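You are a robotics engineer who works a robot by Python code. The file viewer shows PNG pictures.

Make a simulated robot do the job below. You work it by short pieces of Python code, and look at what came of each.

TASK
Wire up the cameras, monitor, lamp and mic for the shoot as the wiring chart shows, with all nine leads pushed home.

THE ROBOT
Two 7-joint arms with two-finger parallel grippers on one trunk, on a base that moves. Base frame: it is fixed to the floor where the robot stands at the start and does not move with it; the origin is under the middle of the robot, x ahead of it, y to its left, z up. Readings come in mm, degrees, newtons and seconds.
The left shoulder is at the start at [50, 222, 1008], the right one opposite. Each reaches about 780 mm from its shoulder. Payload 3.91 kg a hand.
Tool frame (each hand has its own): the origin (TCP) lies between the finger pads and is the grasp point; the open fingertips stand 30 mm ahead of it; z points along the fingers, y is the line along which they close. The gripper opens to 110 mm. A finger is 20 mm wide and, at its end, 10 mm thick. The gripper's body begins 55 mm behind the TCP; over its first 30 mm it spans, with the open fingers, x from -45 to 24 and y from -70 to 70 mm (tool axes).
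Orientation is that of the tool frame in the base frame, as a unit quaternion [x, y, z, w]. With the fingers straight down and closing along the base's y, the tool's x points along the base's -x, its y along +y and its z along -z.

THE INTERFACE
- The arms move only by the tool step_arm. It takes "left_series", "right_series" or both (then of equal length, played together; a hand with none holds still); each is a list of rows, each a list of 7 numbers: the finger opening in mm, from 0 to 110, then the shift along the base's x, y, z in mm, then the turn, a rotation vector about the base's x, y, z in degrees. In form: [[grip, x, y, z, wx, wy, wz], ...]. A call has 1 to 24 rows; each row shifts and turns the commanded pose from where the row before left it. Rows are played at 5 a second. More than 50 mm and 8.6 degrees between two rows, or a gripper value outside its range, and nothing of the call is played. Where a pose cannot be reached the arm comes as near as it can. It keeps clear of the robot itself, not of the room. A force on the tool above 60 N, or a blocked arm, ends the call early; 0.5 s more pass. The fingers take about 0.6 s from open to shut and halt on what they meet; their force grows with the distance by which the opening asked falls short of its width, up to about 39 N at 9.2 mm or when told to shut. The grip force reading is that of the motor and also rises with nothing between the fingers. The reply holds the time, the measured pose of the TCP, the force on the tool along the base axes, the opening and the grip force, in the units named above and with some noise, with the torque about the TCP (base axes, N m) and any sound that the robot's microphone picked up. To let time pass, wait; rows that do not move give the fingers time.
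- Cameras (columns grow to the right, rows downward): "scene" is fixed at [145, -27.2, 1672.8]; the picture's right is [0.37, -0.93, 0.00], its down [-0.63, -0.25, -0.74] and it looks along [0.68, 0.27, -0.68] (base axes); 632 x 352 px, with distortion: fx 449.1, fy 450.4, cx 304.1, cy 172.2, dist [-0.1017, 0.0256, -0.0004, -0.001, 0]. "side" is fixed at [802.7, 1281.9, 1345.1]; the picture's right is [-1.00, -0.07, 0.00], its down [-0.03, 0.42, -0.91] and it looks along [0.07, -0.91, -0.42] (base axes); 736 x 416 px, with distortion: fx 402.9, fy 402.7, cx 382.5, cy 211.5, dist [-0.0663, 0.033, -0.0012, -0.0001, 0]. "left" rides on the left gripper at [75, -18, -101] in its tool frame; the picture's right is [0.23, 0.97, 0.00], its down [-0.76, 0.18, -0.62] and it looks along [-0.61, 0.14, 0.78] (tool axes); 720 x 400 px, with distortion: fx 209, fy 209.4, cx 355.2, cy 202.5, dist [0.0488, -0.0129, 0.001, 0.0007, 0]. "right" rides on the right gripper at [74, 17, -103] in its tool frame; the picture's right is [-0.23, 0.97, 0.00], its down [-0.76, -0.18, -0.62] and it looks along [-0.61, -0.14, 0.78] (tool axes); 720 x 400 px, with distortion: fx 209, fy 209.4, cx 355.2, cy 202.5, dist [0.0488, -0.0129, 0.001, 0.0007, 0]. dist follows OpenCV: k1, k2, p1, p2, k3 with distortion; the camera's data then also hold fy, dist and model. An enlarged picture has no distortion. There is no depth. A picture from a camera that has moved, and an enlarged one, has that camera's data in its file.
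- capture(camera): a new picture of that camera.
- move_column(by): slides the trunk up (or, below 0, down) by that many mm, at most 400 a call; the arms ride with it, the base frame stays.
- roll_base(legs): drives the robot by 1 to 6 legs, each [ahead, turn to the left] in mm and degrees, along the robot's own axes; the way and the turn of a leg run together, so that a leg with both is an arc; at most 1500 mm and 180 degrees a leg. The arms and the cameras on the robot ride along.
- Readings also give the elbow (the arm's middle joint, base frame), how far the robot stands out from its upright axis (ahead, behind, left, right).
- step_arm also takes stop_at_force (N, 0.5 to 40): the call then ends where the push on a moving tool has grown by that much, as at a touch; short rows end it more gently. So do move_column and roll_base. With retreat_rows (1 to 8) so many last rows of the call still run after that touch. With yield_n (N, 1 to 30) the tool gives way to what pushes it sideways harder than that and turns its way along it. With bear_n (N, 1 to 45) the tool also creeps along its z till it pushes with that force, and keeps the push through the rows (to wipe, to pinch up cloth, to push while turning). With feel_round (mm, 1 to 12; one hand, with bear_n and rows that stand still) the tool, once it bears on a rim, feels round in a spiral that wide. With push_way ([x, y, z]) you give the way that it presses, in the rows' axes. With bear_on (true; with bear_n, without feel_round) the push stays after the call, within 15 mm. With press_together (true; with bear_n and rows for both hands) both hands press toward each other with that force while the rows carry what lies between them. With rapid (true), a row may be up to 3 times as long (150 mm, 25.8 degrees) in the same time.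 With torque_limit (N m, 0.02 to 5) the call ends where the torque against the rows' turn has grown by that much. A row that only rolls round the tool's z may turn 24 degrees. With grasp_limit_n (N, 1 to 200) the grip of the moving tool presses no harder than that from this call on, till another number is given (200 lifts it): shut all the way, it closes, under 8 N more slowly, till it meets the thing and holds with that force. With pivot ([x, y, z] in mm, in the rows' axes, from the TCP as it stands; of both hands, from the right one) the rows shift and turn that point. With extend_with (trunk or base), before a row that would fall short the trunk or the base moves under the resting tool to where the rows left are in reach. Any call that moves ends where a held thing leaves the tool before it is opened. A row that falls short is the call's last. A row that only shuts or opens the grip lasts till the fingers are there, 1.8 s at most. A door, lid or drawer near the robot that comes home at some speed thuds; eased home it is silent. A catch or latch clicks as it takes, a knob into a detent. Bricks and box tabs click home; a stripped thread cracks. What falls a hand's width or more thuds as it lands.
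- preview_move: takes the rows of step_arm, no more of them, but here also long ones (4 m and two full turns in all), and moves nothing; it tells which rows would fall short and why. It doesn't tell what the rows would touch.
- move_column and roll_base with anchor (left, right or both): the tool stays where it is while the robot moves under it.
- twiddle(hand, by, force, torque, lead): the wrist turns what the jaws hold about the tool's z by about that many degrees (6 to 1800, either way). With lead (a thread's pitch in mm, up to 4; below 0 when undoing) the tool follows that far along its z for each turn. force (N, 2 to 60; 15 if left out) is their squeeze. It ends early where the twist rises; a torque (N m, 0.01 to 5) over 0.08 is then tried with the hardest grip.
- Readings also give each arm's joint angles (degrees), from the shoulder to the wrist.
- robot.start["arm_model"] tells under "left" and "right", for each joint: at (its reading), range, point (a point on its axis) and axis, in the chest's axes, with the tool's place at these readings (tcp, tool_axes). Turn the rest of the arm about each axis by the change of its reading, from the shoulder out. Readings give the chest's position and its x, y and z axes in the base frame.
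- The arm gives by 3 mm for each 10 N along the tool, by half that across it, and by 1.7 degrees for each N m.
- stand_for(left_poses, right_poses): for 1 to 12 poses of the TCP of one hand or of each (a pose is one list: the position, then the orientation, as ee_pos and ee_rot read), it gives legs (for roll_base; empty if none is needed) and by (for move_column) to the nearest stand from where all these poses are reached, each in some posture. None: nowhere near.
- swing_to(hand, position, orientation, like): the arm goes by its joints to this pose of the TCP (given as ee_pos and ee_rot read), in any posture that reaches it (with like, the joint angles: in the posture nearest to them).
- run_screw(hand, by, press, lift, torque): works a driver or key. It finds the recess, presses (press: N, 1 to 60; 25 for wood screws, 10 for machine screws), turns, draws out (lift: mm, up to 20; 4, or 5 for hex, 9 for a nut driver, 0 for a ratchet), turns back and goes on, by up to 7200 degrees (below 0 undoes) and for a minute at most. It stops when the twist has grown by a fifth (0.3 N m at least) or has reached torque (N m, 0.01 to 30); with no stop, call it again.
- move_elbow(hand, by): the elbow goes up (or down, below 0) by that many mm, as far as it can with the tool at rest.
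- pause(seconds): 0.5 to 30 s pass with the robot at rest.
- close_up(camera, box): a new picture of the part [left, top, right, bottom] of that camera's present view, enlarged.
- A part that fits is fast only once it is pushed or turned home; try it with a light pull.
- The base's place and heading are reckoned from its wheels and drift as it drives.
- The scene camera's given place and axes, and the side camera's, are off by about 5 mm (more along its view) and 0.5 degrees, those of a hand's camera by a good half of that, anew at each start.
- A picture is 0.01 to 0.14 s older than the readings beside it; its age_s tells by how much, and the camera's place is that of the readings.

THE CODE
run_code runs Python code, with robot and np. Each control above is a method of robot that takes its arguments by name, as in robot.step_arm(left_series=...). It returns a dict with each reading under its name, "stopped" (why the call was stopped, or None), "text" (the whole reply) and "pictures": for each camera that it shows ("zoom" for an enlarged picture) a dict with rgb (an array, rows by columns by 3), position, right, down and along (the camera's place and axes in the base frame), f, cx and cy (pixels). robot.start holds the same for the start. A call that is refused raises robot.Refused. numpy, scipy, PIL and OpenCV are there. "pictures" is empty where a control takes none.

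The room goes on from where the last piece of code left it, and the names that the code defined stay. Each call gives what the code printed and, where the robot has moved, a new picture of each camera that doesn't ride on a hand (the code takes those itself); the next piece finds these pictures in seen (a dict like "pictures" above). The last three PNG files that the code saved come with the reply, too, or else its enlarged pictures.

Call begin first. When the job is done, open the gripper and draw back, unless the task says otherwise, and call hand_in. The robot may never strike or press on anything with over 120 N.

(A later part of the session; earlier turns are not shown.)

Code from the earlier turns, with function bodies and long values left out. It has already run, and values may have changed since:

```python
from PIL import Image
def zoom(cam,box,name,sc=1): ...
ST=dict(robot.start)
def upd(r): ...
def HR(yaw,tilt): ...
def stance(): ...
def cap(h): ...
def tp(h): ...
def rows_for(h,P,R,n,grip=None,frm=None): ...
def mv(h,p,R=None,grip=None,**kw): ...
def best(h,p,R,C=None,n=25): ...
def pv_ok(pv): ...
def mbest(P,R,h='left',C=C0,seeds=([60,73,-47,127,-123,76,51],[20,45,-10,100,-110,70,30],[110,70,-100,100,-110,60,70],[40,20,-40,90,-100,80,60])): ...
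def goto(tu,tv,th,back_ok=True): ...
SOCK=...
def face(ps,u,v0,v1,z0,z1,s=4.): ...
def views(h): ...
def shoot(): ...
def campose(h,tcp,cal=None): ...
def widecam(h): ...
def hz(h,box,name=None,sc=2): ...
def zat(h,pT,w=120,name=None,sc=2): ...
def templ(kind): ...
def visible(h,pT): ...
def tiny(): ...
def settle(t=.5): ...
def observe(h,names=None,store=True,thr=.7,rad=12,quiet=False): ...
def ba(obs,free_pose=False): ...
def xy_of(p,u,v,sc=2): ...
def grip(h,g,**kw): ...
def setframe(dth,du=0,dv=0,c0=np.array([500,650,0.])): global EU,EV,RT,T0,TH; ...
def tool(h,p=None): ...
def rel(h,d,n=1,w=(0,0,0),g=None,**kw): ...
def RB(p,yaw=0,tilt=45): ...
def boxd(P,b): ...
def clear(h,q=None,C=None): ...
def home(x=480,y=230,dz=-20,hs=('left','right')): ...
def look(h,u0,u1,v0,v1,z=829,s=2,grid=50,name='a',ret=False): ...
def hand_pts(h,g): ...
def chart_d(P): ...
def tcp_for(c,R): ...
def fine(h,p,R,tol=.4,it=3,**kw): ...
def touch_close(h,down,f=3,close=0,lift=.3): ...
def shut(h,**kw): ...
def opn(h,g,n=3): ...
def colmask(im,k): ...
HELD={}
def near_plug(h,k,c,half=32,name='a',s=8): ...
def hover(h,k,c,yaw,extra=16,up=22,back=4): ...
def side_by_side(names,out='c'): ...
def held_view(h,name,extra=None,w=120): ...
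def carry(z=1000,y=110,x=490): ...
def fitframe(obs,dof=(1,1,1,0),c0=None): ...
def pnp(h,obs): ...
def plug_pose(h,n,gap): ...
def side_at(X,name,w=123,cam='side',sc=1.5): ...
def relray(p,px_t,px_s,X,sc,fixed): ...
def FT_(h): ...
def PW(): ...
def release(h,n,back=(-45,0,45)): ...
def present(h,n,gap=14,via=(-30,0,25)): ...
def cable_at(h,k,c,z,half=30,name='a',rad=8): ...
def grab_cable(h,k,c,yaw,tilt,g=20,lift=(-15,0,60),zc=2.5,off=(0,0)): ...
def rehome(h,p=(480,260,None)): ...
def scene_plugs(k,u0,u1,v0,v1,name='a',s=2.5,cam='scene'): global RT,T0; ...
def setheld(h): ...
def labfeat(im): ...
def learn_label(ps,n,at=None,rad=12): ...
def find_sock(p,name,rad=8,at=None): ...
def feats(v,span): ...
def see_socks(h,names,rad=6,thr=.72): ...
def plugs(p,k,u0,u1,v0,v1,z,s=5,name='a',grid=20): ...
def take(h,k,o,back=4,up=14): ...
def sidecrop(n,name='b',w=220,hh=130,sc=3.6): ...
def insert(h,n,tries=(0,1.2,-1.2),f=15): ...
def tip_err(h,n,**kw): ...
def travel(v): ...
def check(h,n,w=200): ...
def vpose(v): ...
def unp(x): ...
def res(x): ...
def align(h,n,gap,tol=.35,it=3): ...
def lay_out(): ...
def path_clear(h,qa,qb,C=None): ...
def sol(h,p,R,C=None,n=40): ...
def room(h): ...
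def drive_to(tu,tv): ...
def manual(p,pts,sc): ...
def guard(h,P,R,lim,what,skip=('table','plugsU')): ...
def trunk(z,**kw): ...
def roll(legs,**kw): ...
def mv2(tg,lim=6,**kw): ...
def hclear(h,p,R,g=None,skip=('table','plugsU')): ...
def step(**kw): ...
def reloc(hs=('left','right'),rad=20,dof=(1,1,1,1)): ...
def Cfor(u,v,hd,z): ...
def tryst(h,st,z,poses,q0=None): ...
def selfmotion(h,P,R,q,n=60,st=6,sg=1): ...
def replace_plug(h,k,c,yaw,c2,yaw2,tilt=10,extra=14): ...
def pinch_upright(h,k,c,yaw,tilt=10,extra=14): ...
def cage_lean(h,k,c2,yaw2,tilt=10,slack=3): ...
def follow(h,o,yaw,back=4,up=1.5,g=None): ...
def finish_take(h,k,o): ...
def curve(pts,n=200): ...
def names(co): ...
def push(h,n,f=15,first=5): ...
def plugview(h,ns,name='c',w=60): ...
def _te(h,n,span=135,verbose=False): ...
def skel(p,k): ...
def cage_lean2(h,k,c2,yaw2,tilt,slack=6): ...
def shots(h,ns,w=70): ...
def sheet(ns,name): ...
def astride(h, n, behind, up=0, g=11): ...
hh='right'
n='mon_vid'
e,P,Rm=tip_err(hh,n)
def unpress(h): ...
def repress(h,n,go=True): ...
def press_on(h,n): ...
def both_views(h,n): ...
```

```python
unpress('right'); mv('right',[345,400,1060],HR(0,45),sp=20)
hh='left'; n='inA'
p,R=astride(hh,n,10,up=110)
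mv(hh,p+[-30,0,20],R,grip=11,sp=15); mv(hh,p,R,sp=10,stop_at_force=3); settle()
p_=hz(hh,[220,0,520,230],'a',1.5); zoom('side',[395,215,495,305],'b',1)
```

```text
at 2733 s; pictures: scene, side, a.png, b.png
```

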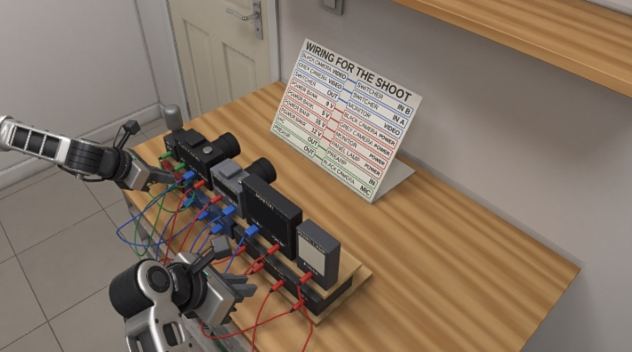

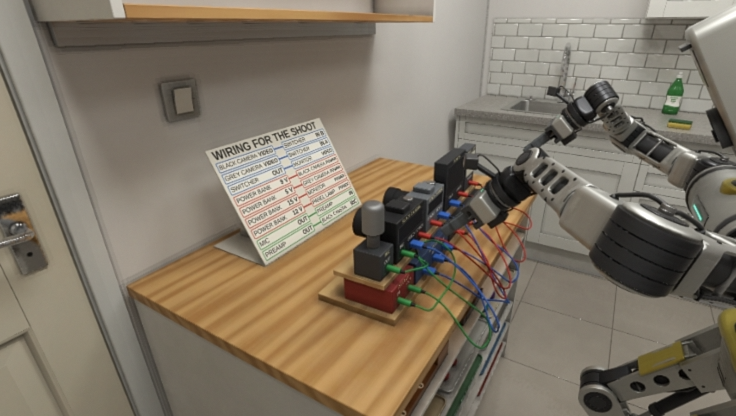

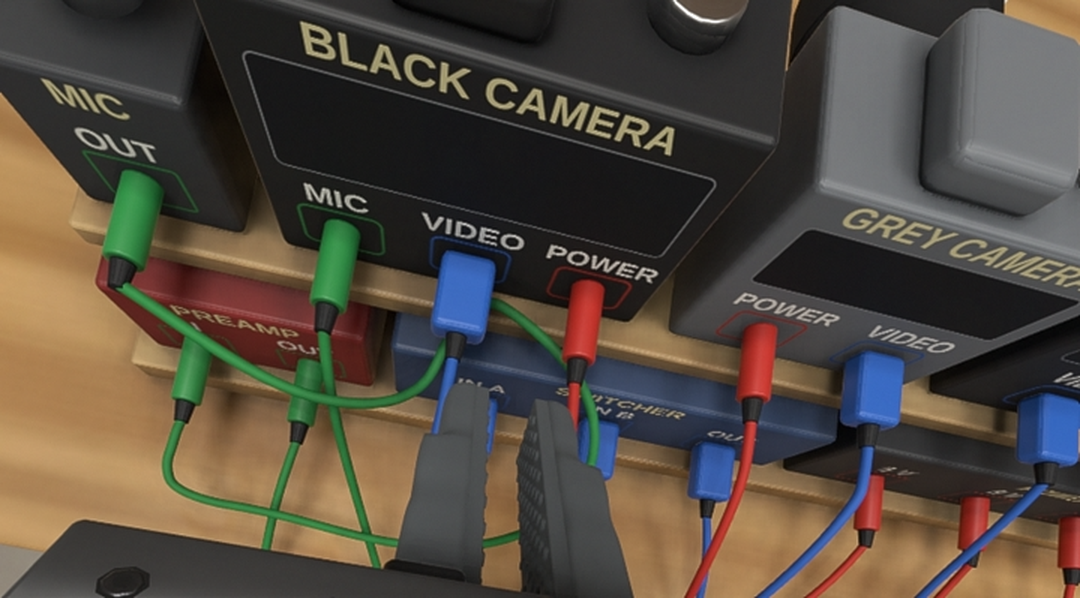

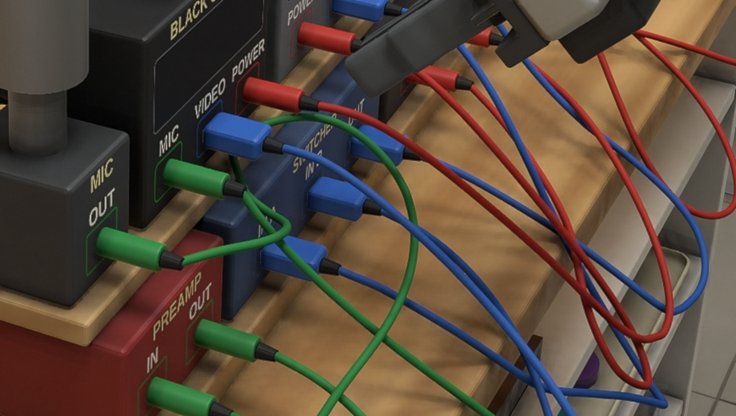

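```python
rel(hh,[0,-8,0],2); r=rel(hh,[0,0,-80],14,stop_at_force=3); settle(); print(FT_(hh))
if not r['stopped']:
    e,P,Rm=tip_err(hh,n); rel(hh,-e-[38,0,-26],4,stop_at_force=3); settle(); e,P,Rm=tip_err(hh,n); print(FT_(hh))
both_views(hh,n)
```

```text
[ 0.7  0.9 -0.4]
tip-socket [-37.04 -12.35  33.34] ypr [-0.3  0.1  0.1] corr [-1.7 -0.  -0.7] res 0.54 sdz 0.39 n 4 
tip-socket [-37.32   0.63  26.06] ypr [-0.5  0.4 -0.1] corr [-2.1  1.6 -0.5] res 0.36 sdz 0.37 n 5 
[ 0.   0.  -0.6]
at 2740 s; pictures: scene, side, c.png
```

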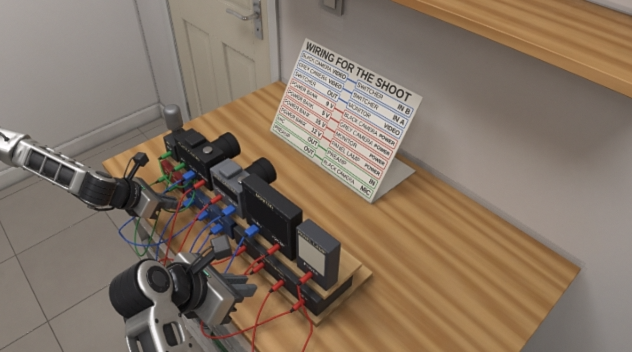

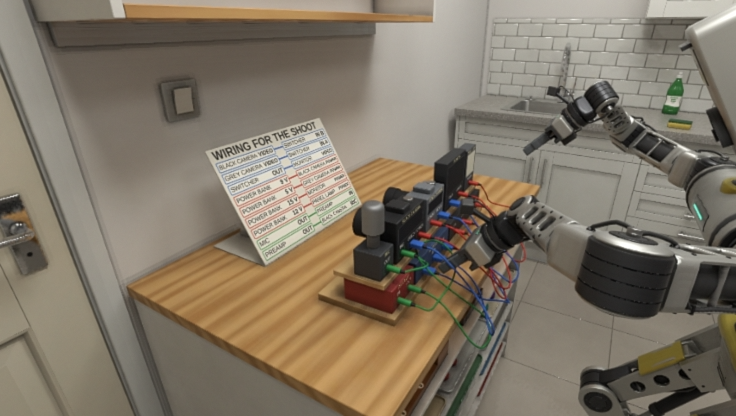

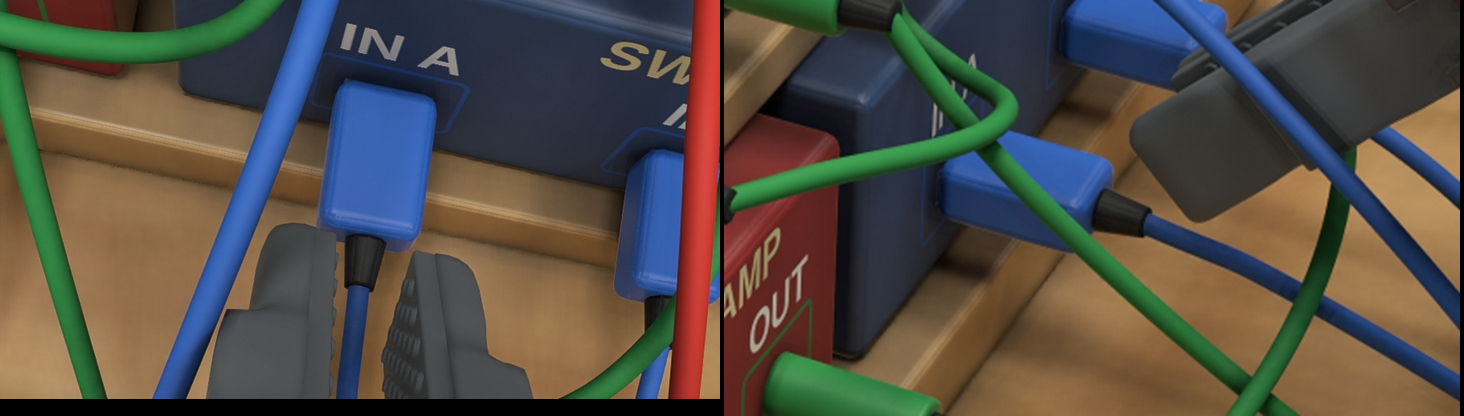

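```python
r=rel(hh,-e-[37,0,0],8,stop_at_force=3.5); settle(); e,P,Rm=tip_err(hh,n); print(FT_(hh))
if not r['stopped'] and abs(e[2])<2.5:
    rel(hh,-e-[34,0,0],2,stop_at_force=3.5); settle(); e,P,Rm=tip_err(hh,n)
    if abs(e[1])<1.5: press_on(hh,n)
both_views(hh,n)
```

```text
tip-socket [-36.82   0.37   0.18] ypr [-0.5  0.  -0.2] corr [-1.1  0.8  0.2] res 0.1 sdz 0.3 n 3 
[ 0.2  0.4 -0.1]
tip-socket [-34.54   0.24   0.44] ypr [-0.5  0.  -0.2] corr [-0.7  1.4 -0.5] res 0.32 sdz 0.29 n 4 
STOPPED: stopped in row 9 (left hand): the force on the tool changed by as much as was asked; the commanded pose now lies on the row's line, as far along as the tool got
tip-socket [-2.792e+01  1.000e-02 -4.600e-01] ypr [-0.6 -0.1 -0.5] corr [-2.   1.1  0.4] res 0.12 sdz 0.27 n 3 
[-0.1 -0.6  0.1]
tip-socket [-27.33  -0.5   -0.97] ypr [-0.4 -1.  -0.4] corr [-0.9  0.8  0.2] res 0.17 sdz 0.26 n 4 
[-15.8   1.1   0.6]
at 2752 s; pictures: scene, side, c.png
```

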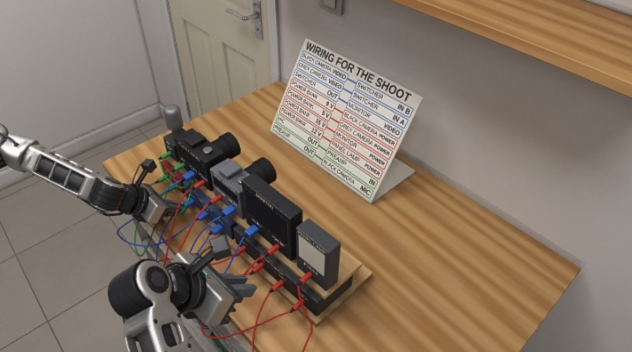

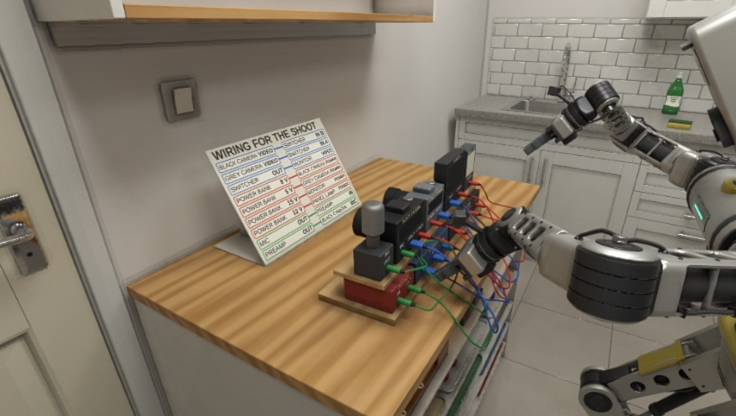

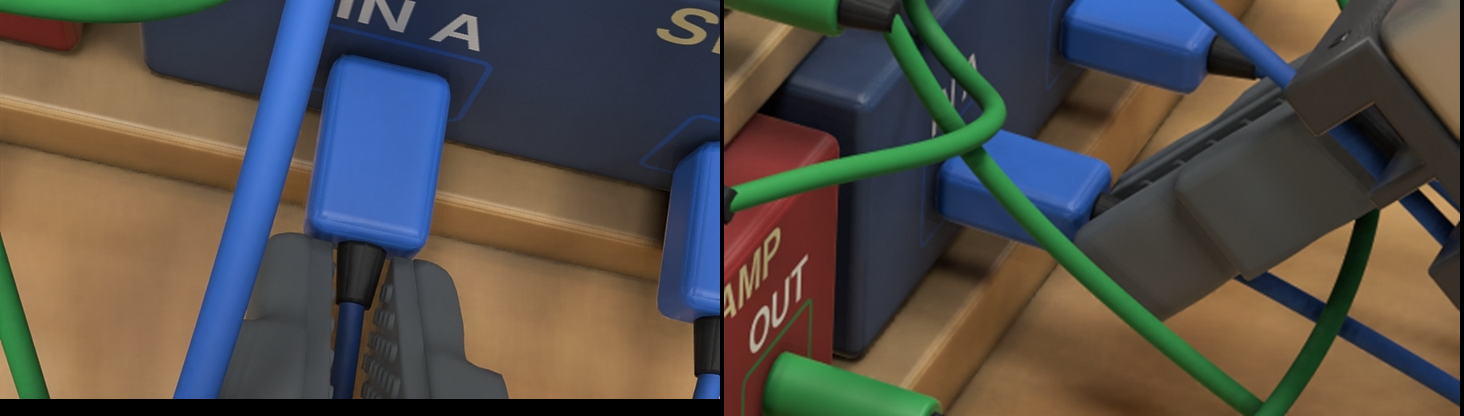

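```python
rel(hh,[-10,0,0],4); settle(); opn(hh,11)
r1=rel(hh,[-3,0,28],5,stop_at_force=3); r2=rel(hh,[0,-10,0],2,stop_at_force=3); r3=rel(hh,[-15,0,90],12,stop_at_force=3); settle(); print(FT_(hh)); HELD.pop(hh)
assert not(r1['stopped'] or r2['stopped'] or r3['stopped'])
mv(hh,[400,800,1020],HR(0,35),sp=14,stop_at_force=4)
for hh,stops in (('left',[(890,['mic_out','bc_mic'],['pre_in','pre_out']),(770,['bc_vid','bc_pow'],['inA','inB']),(665,['gc_pow','gc_vid'],['sw_out'])]),
                 ('right',[(440,['lamp'],['15V','12V']),(555,['mon_pow','mon_vid'],['9V','5V'])])):
    for v_,up_,lo_ in stops:
        mv(hh,[410,v_,1010],HR(0,25),grip=70,sp=18); settle(); shots(hh,lo_)
        mv(hh,[442,v_,1000],HR(0,22),sp=12,stop_at_force=4); settle(); shots(hh,up_)
        mv(hh,[410,v_,1015],HR(0,25),sp=14)
    mv(hh,[345,900 if hh=='left' else 400,1060],HR(0,45),sp=20)
sheet(['mic_out','bc_mic','bc_vid','bc_pow','gc_pow','gc_vid','mon_vid','mon_pow','lamp'],'a')
sheet(['pre_in','pre_out','inA','inB','sw_out','5V','9V','12V','15V'],'b')
```

```text
[-0.5 -0.7 -0.2]
at 2796 s; pictures: scene, side, a.png, b.png
```

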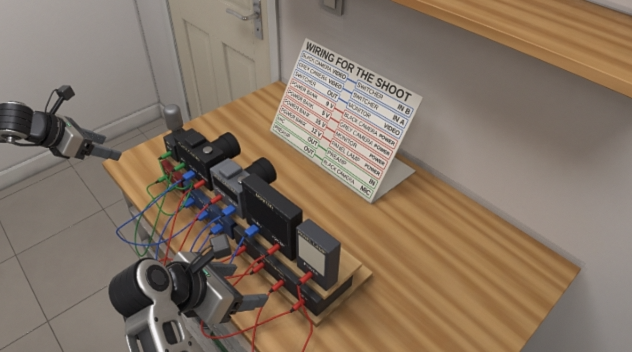

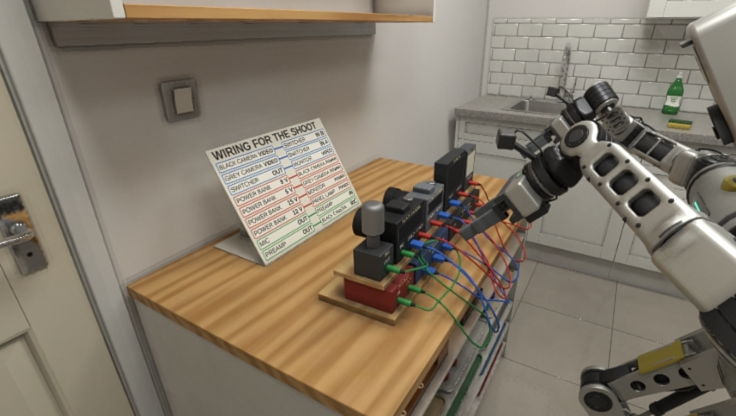

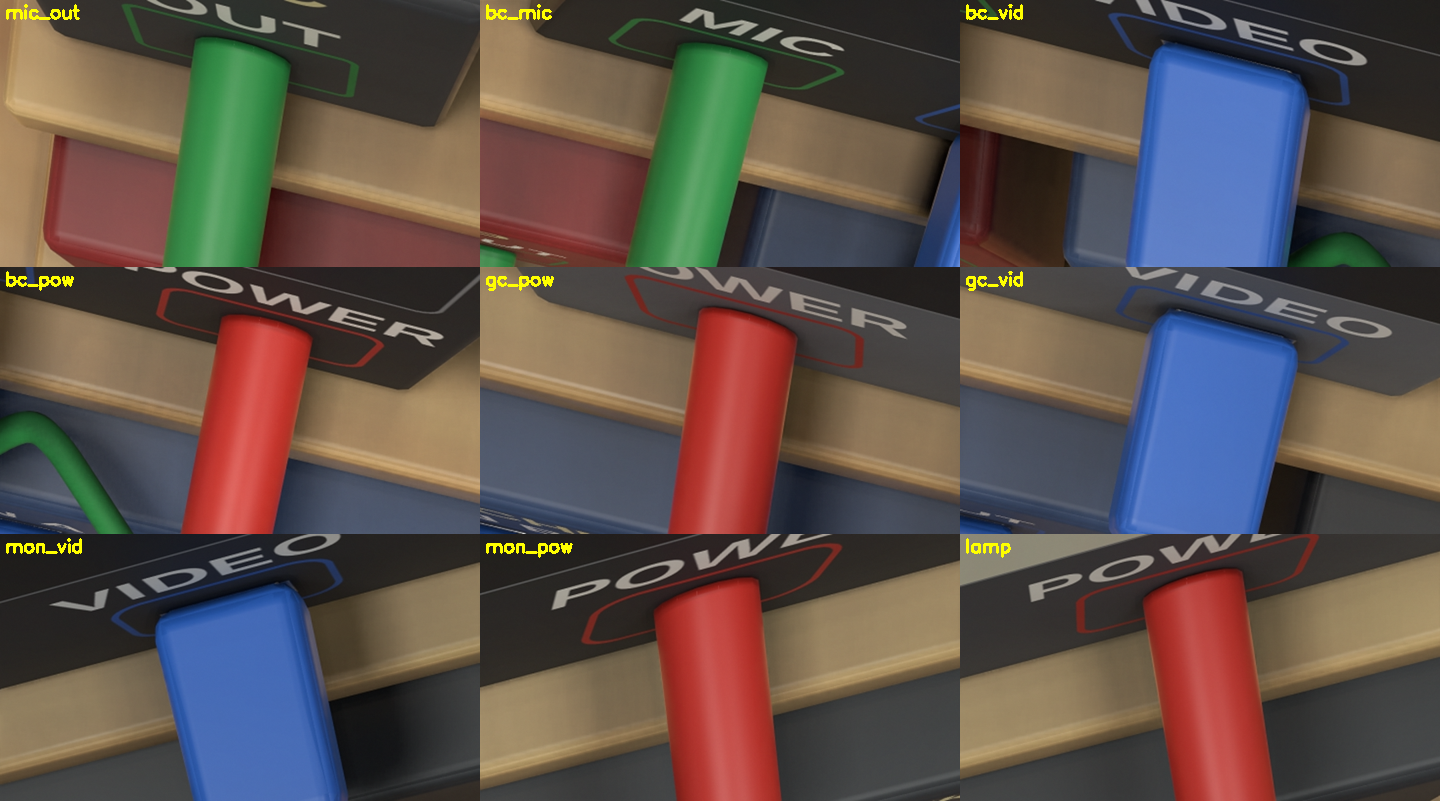

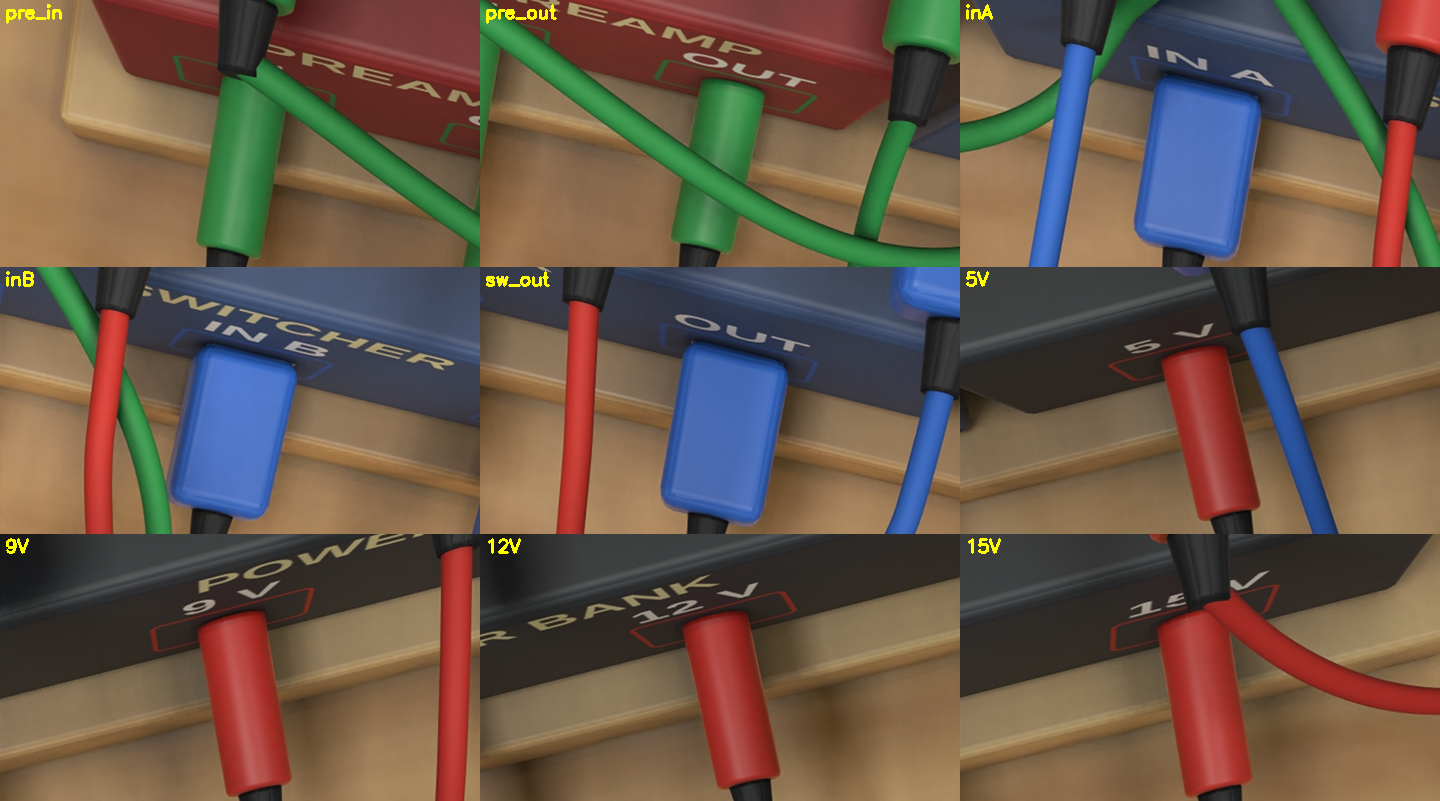

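```python
mv2({'left':(*RB([430,250,1060]),90),'right':(*RB([430,-250,1060]),90)},sp=20)
roll([[-90,0]]); r=upd(robot.pause(seconds=5)); print(stance(),tp('left')[0],tp('right')[0],ST['left_finger_gap'],ST['right_finger_gap'])
a=np.vstack([np.hstack([robot.start['pictures']['scene']['rgb'],cap('scene')['rgb']])])
Image.fromarray(a).save('a.png')
zoom('side',[370,160,550,360],'b',1.5)
side_at(np.array(SOCK['pre_in'][:3])-[10,20,0],'c',w=60,sc=1)
```

```text
(np.float64(-204.1), np.float64(621.2), np.float64(1.0)) [ 225.29430347  882.40397946 1059.7       ] [ 232.12200948  380.26504208 1060.7       ] 89.7 90.2
at 2803 s; pictures: scene, side, a.png, b.png, c.png
```

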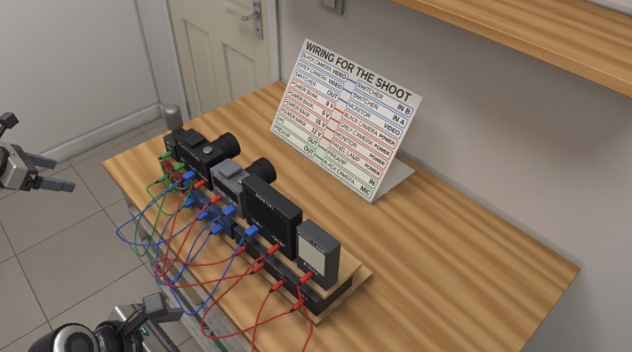

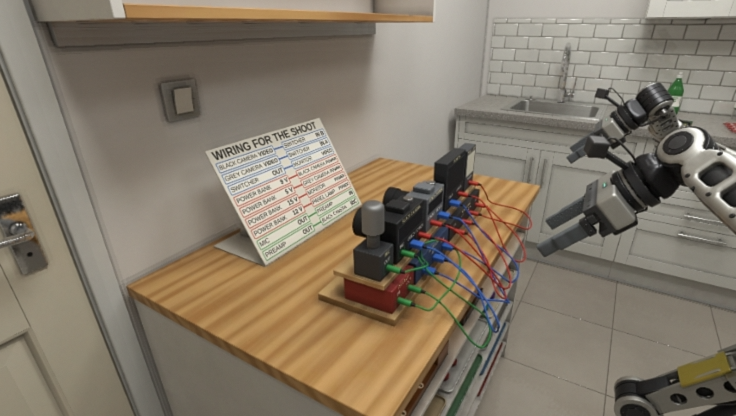

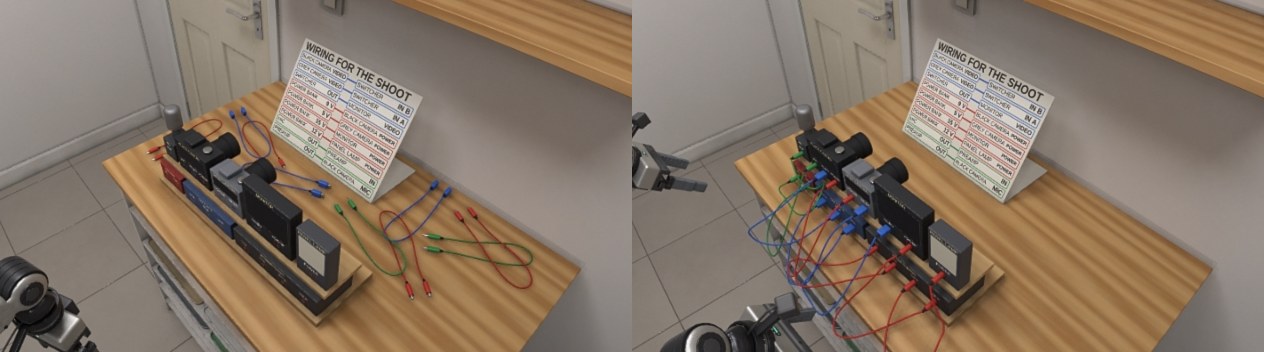

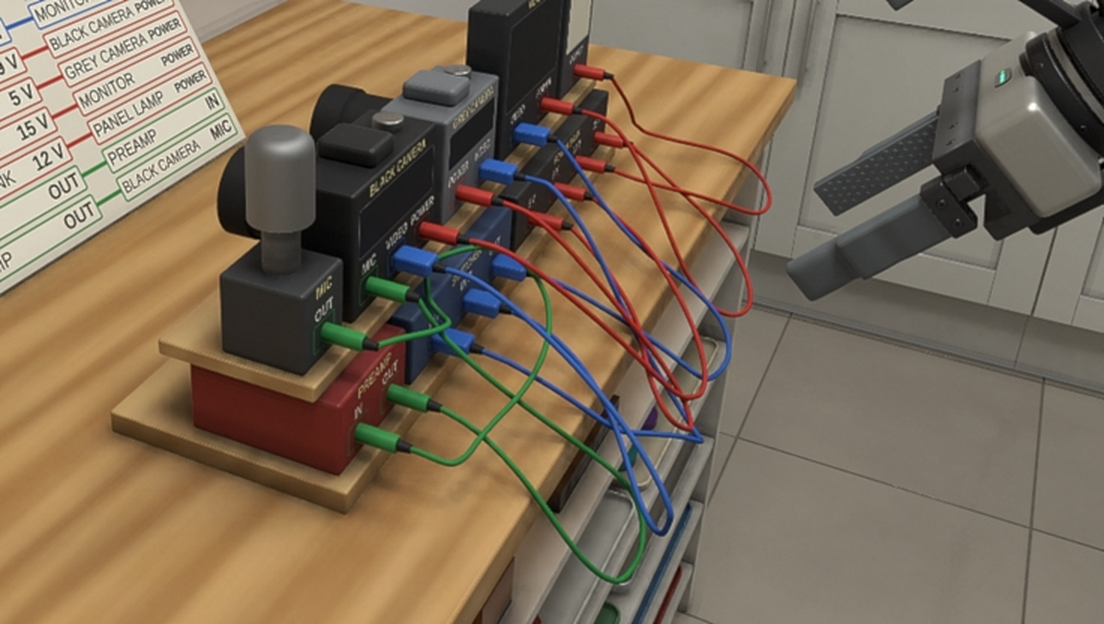

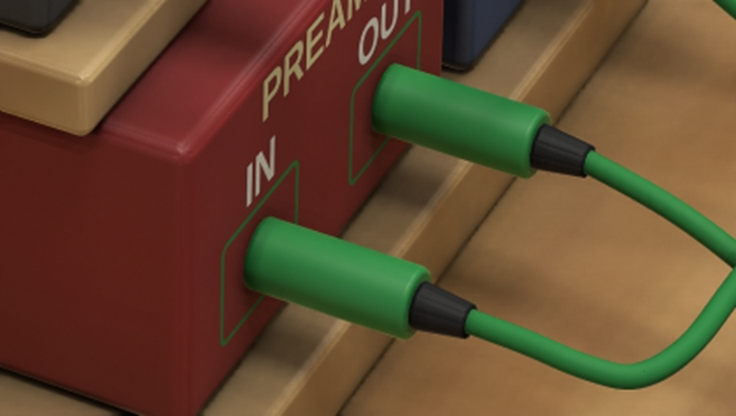

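Request:
hand_in()

```text
Handed in.
```

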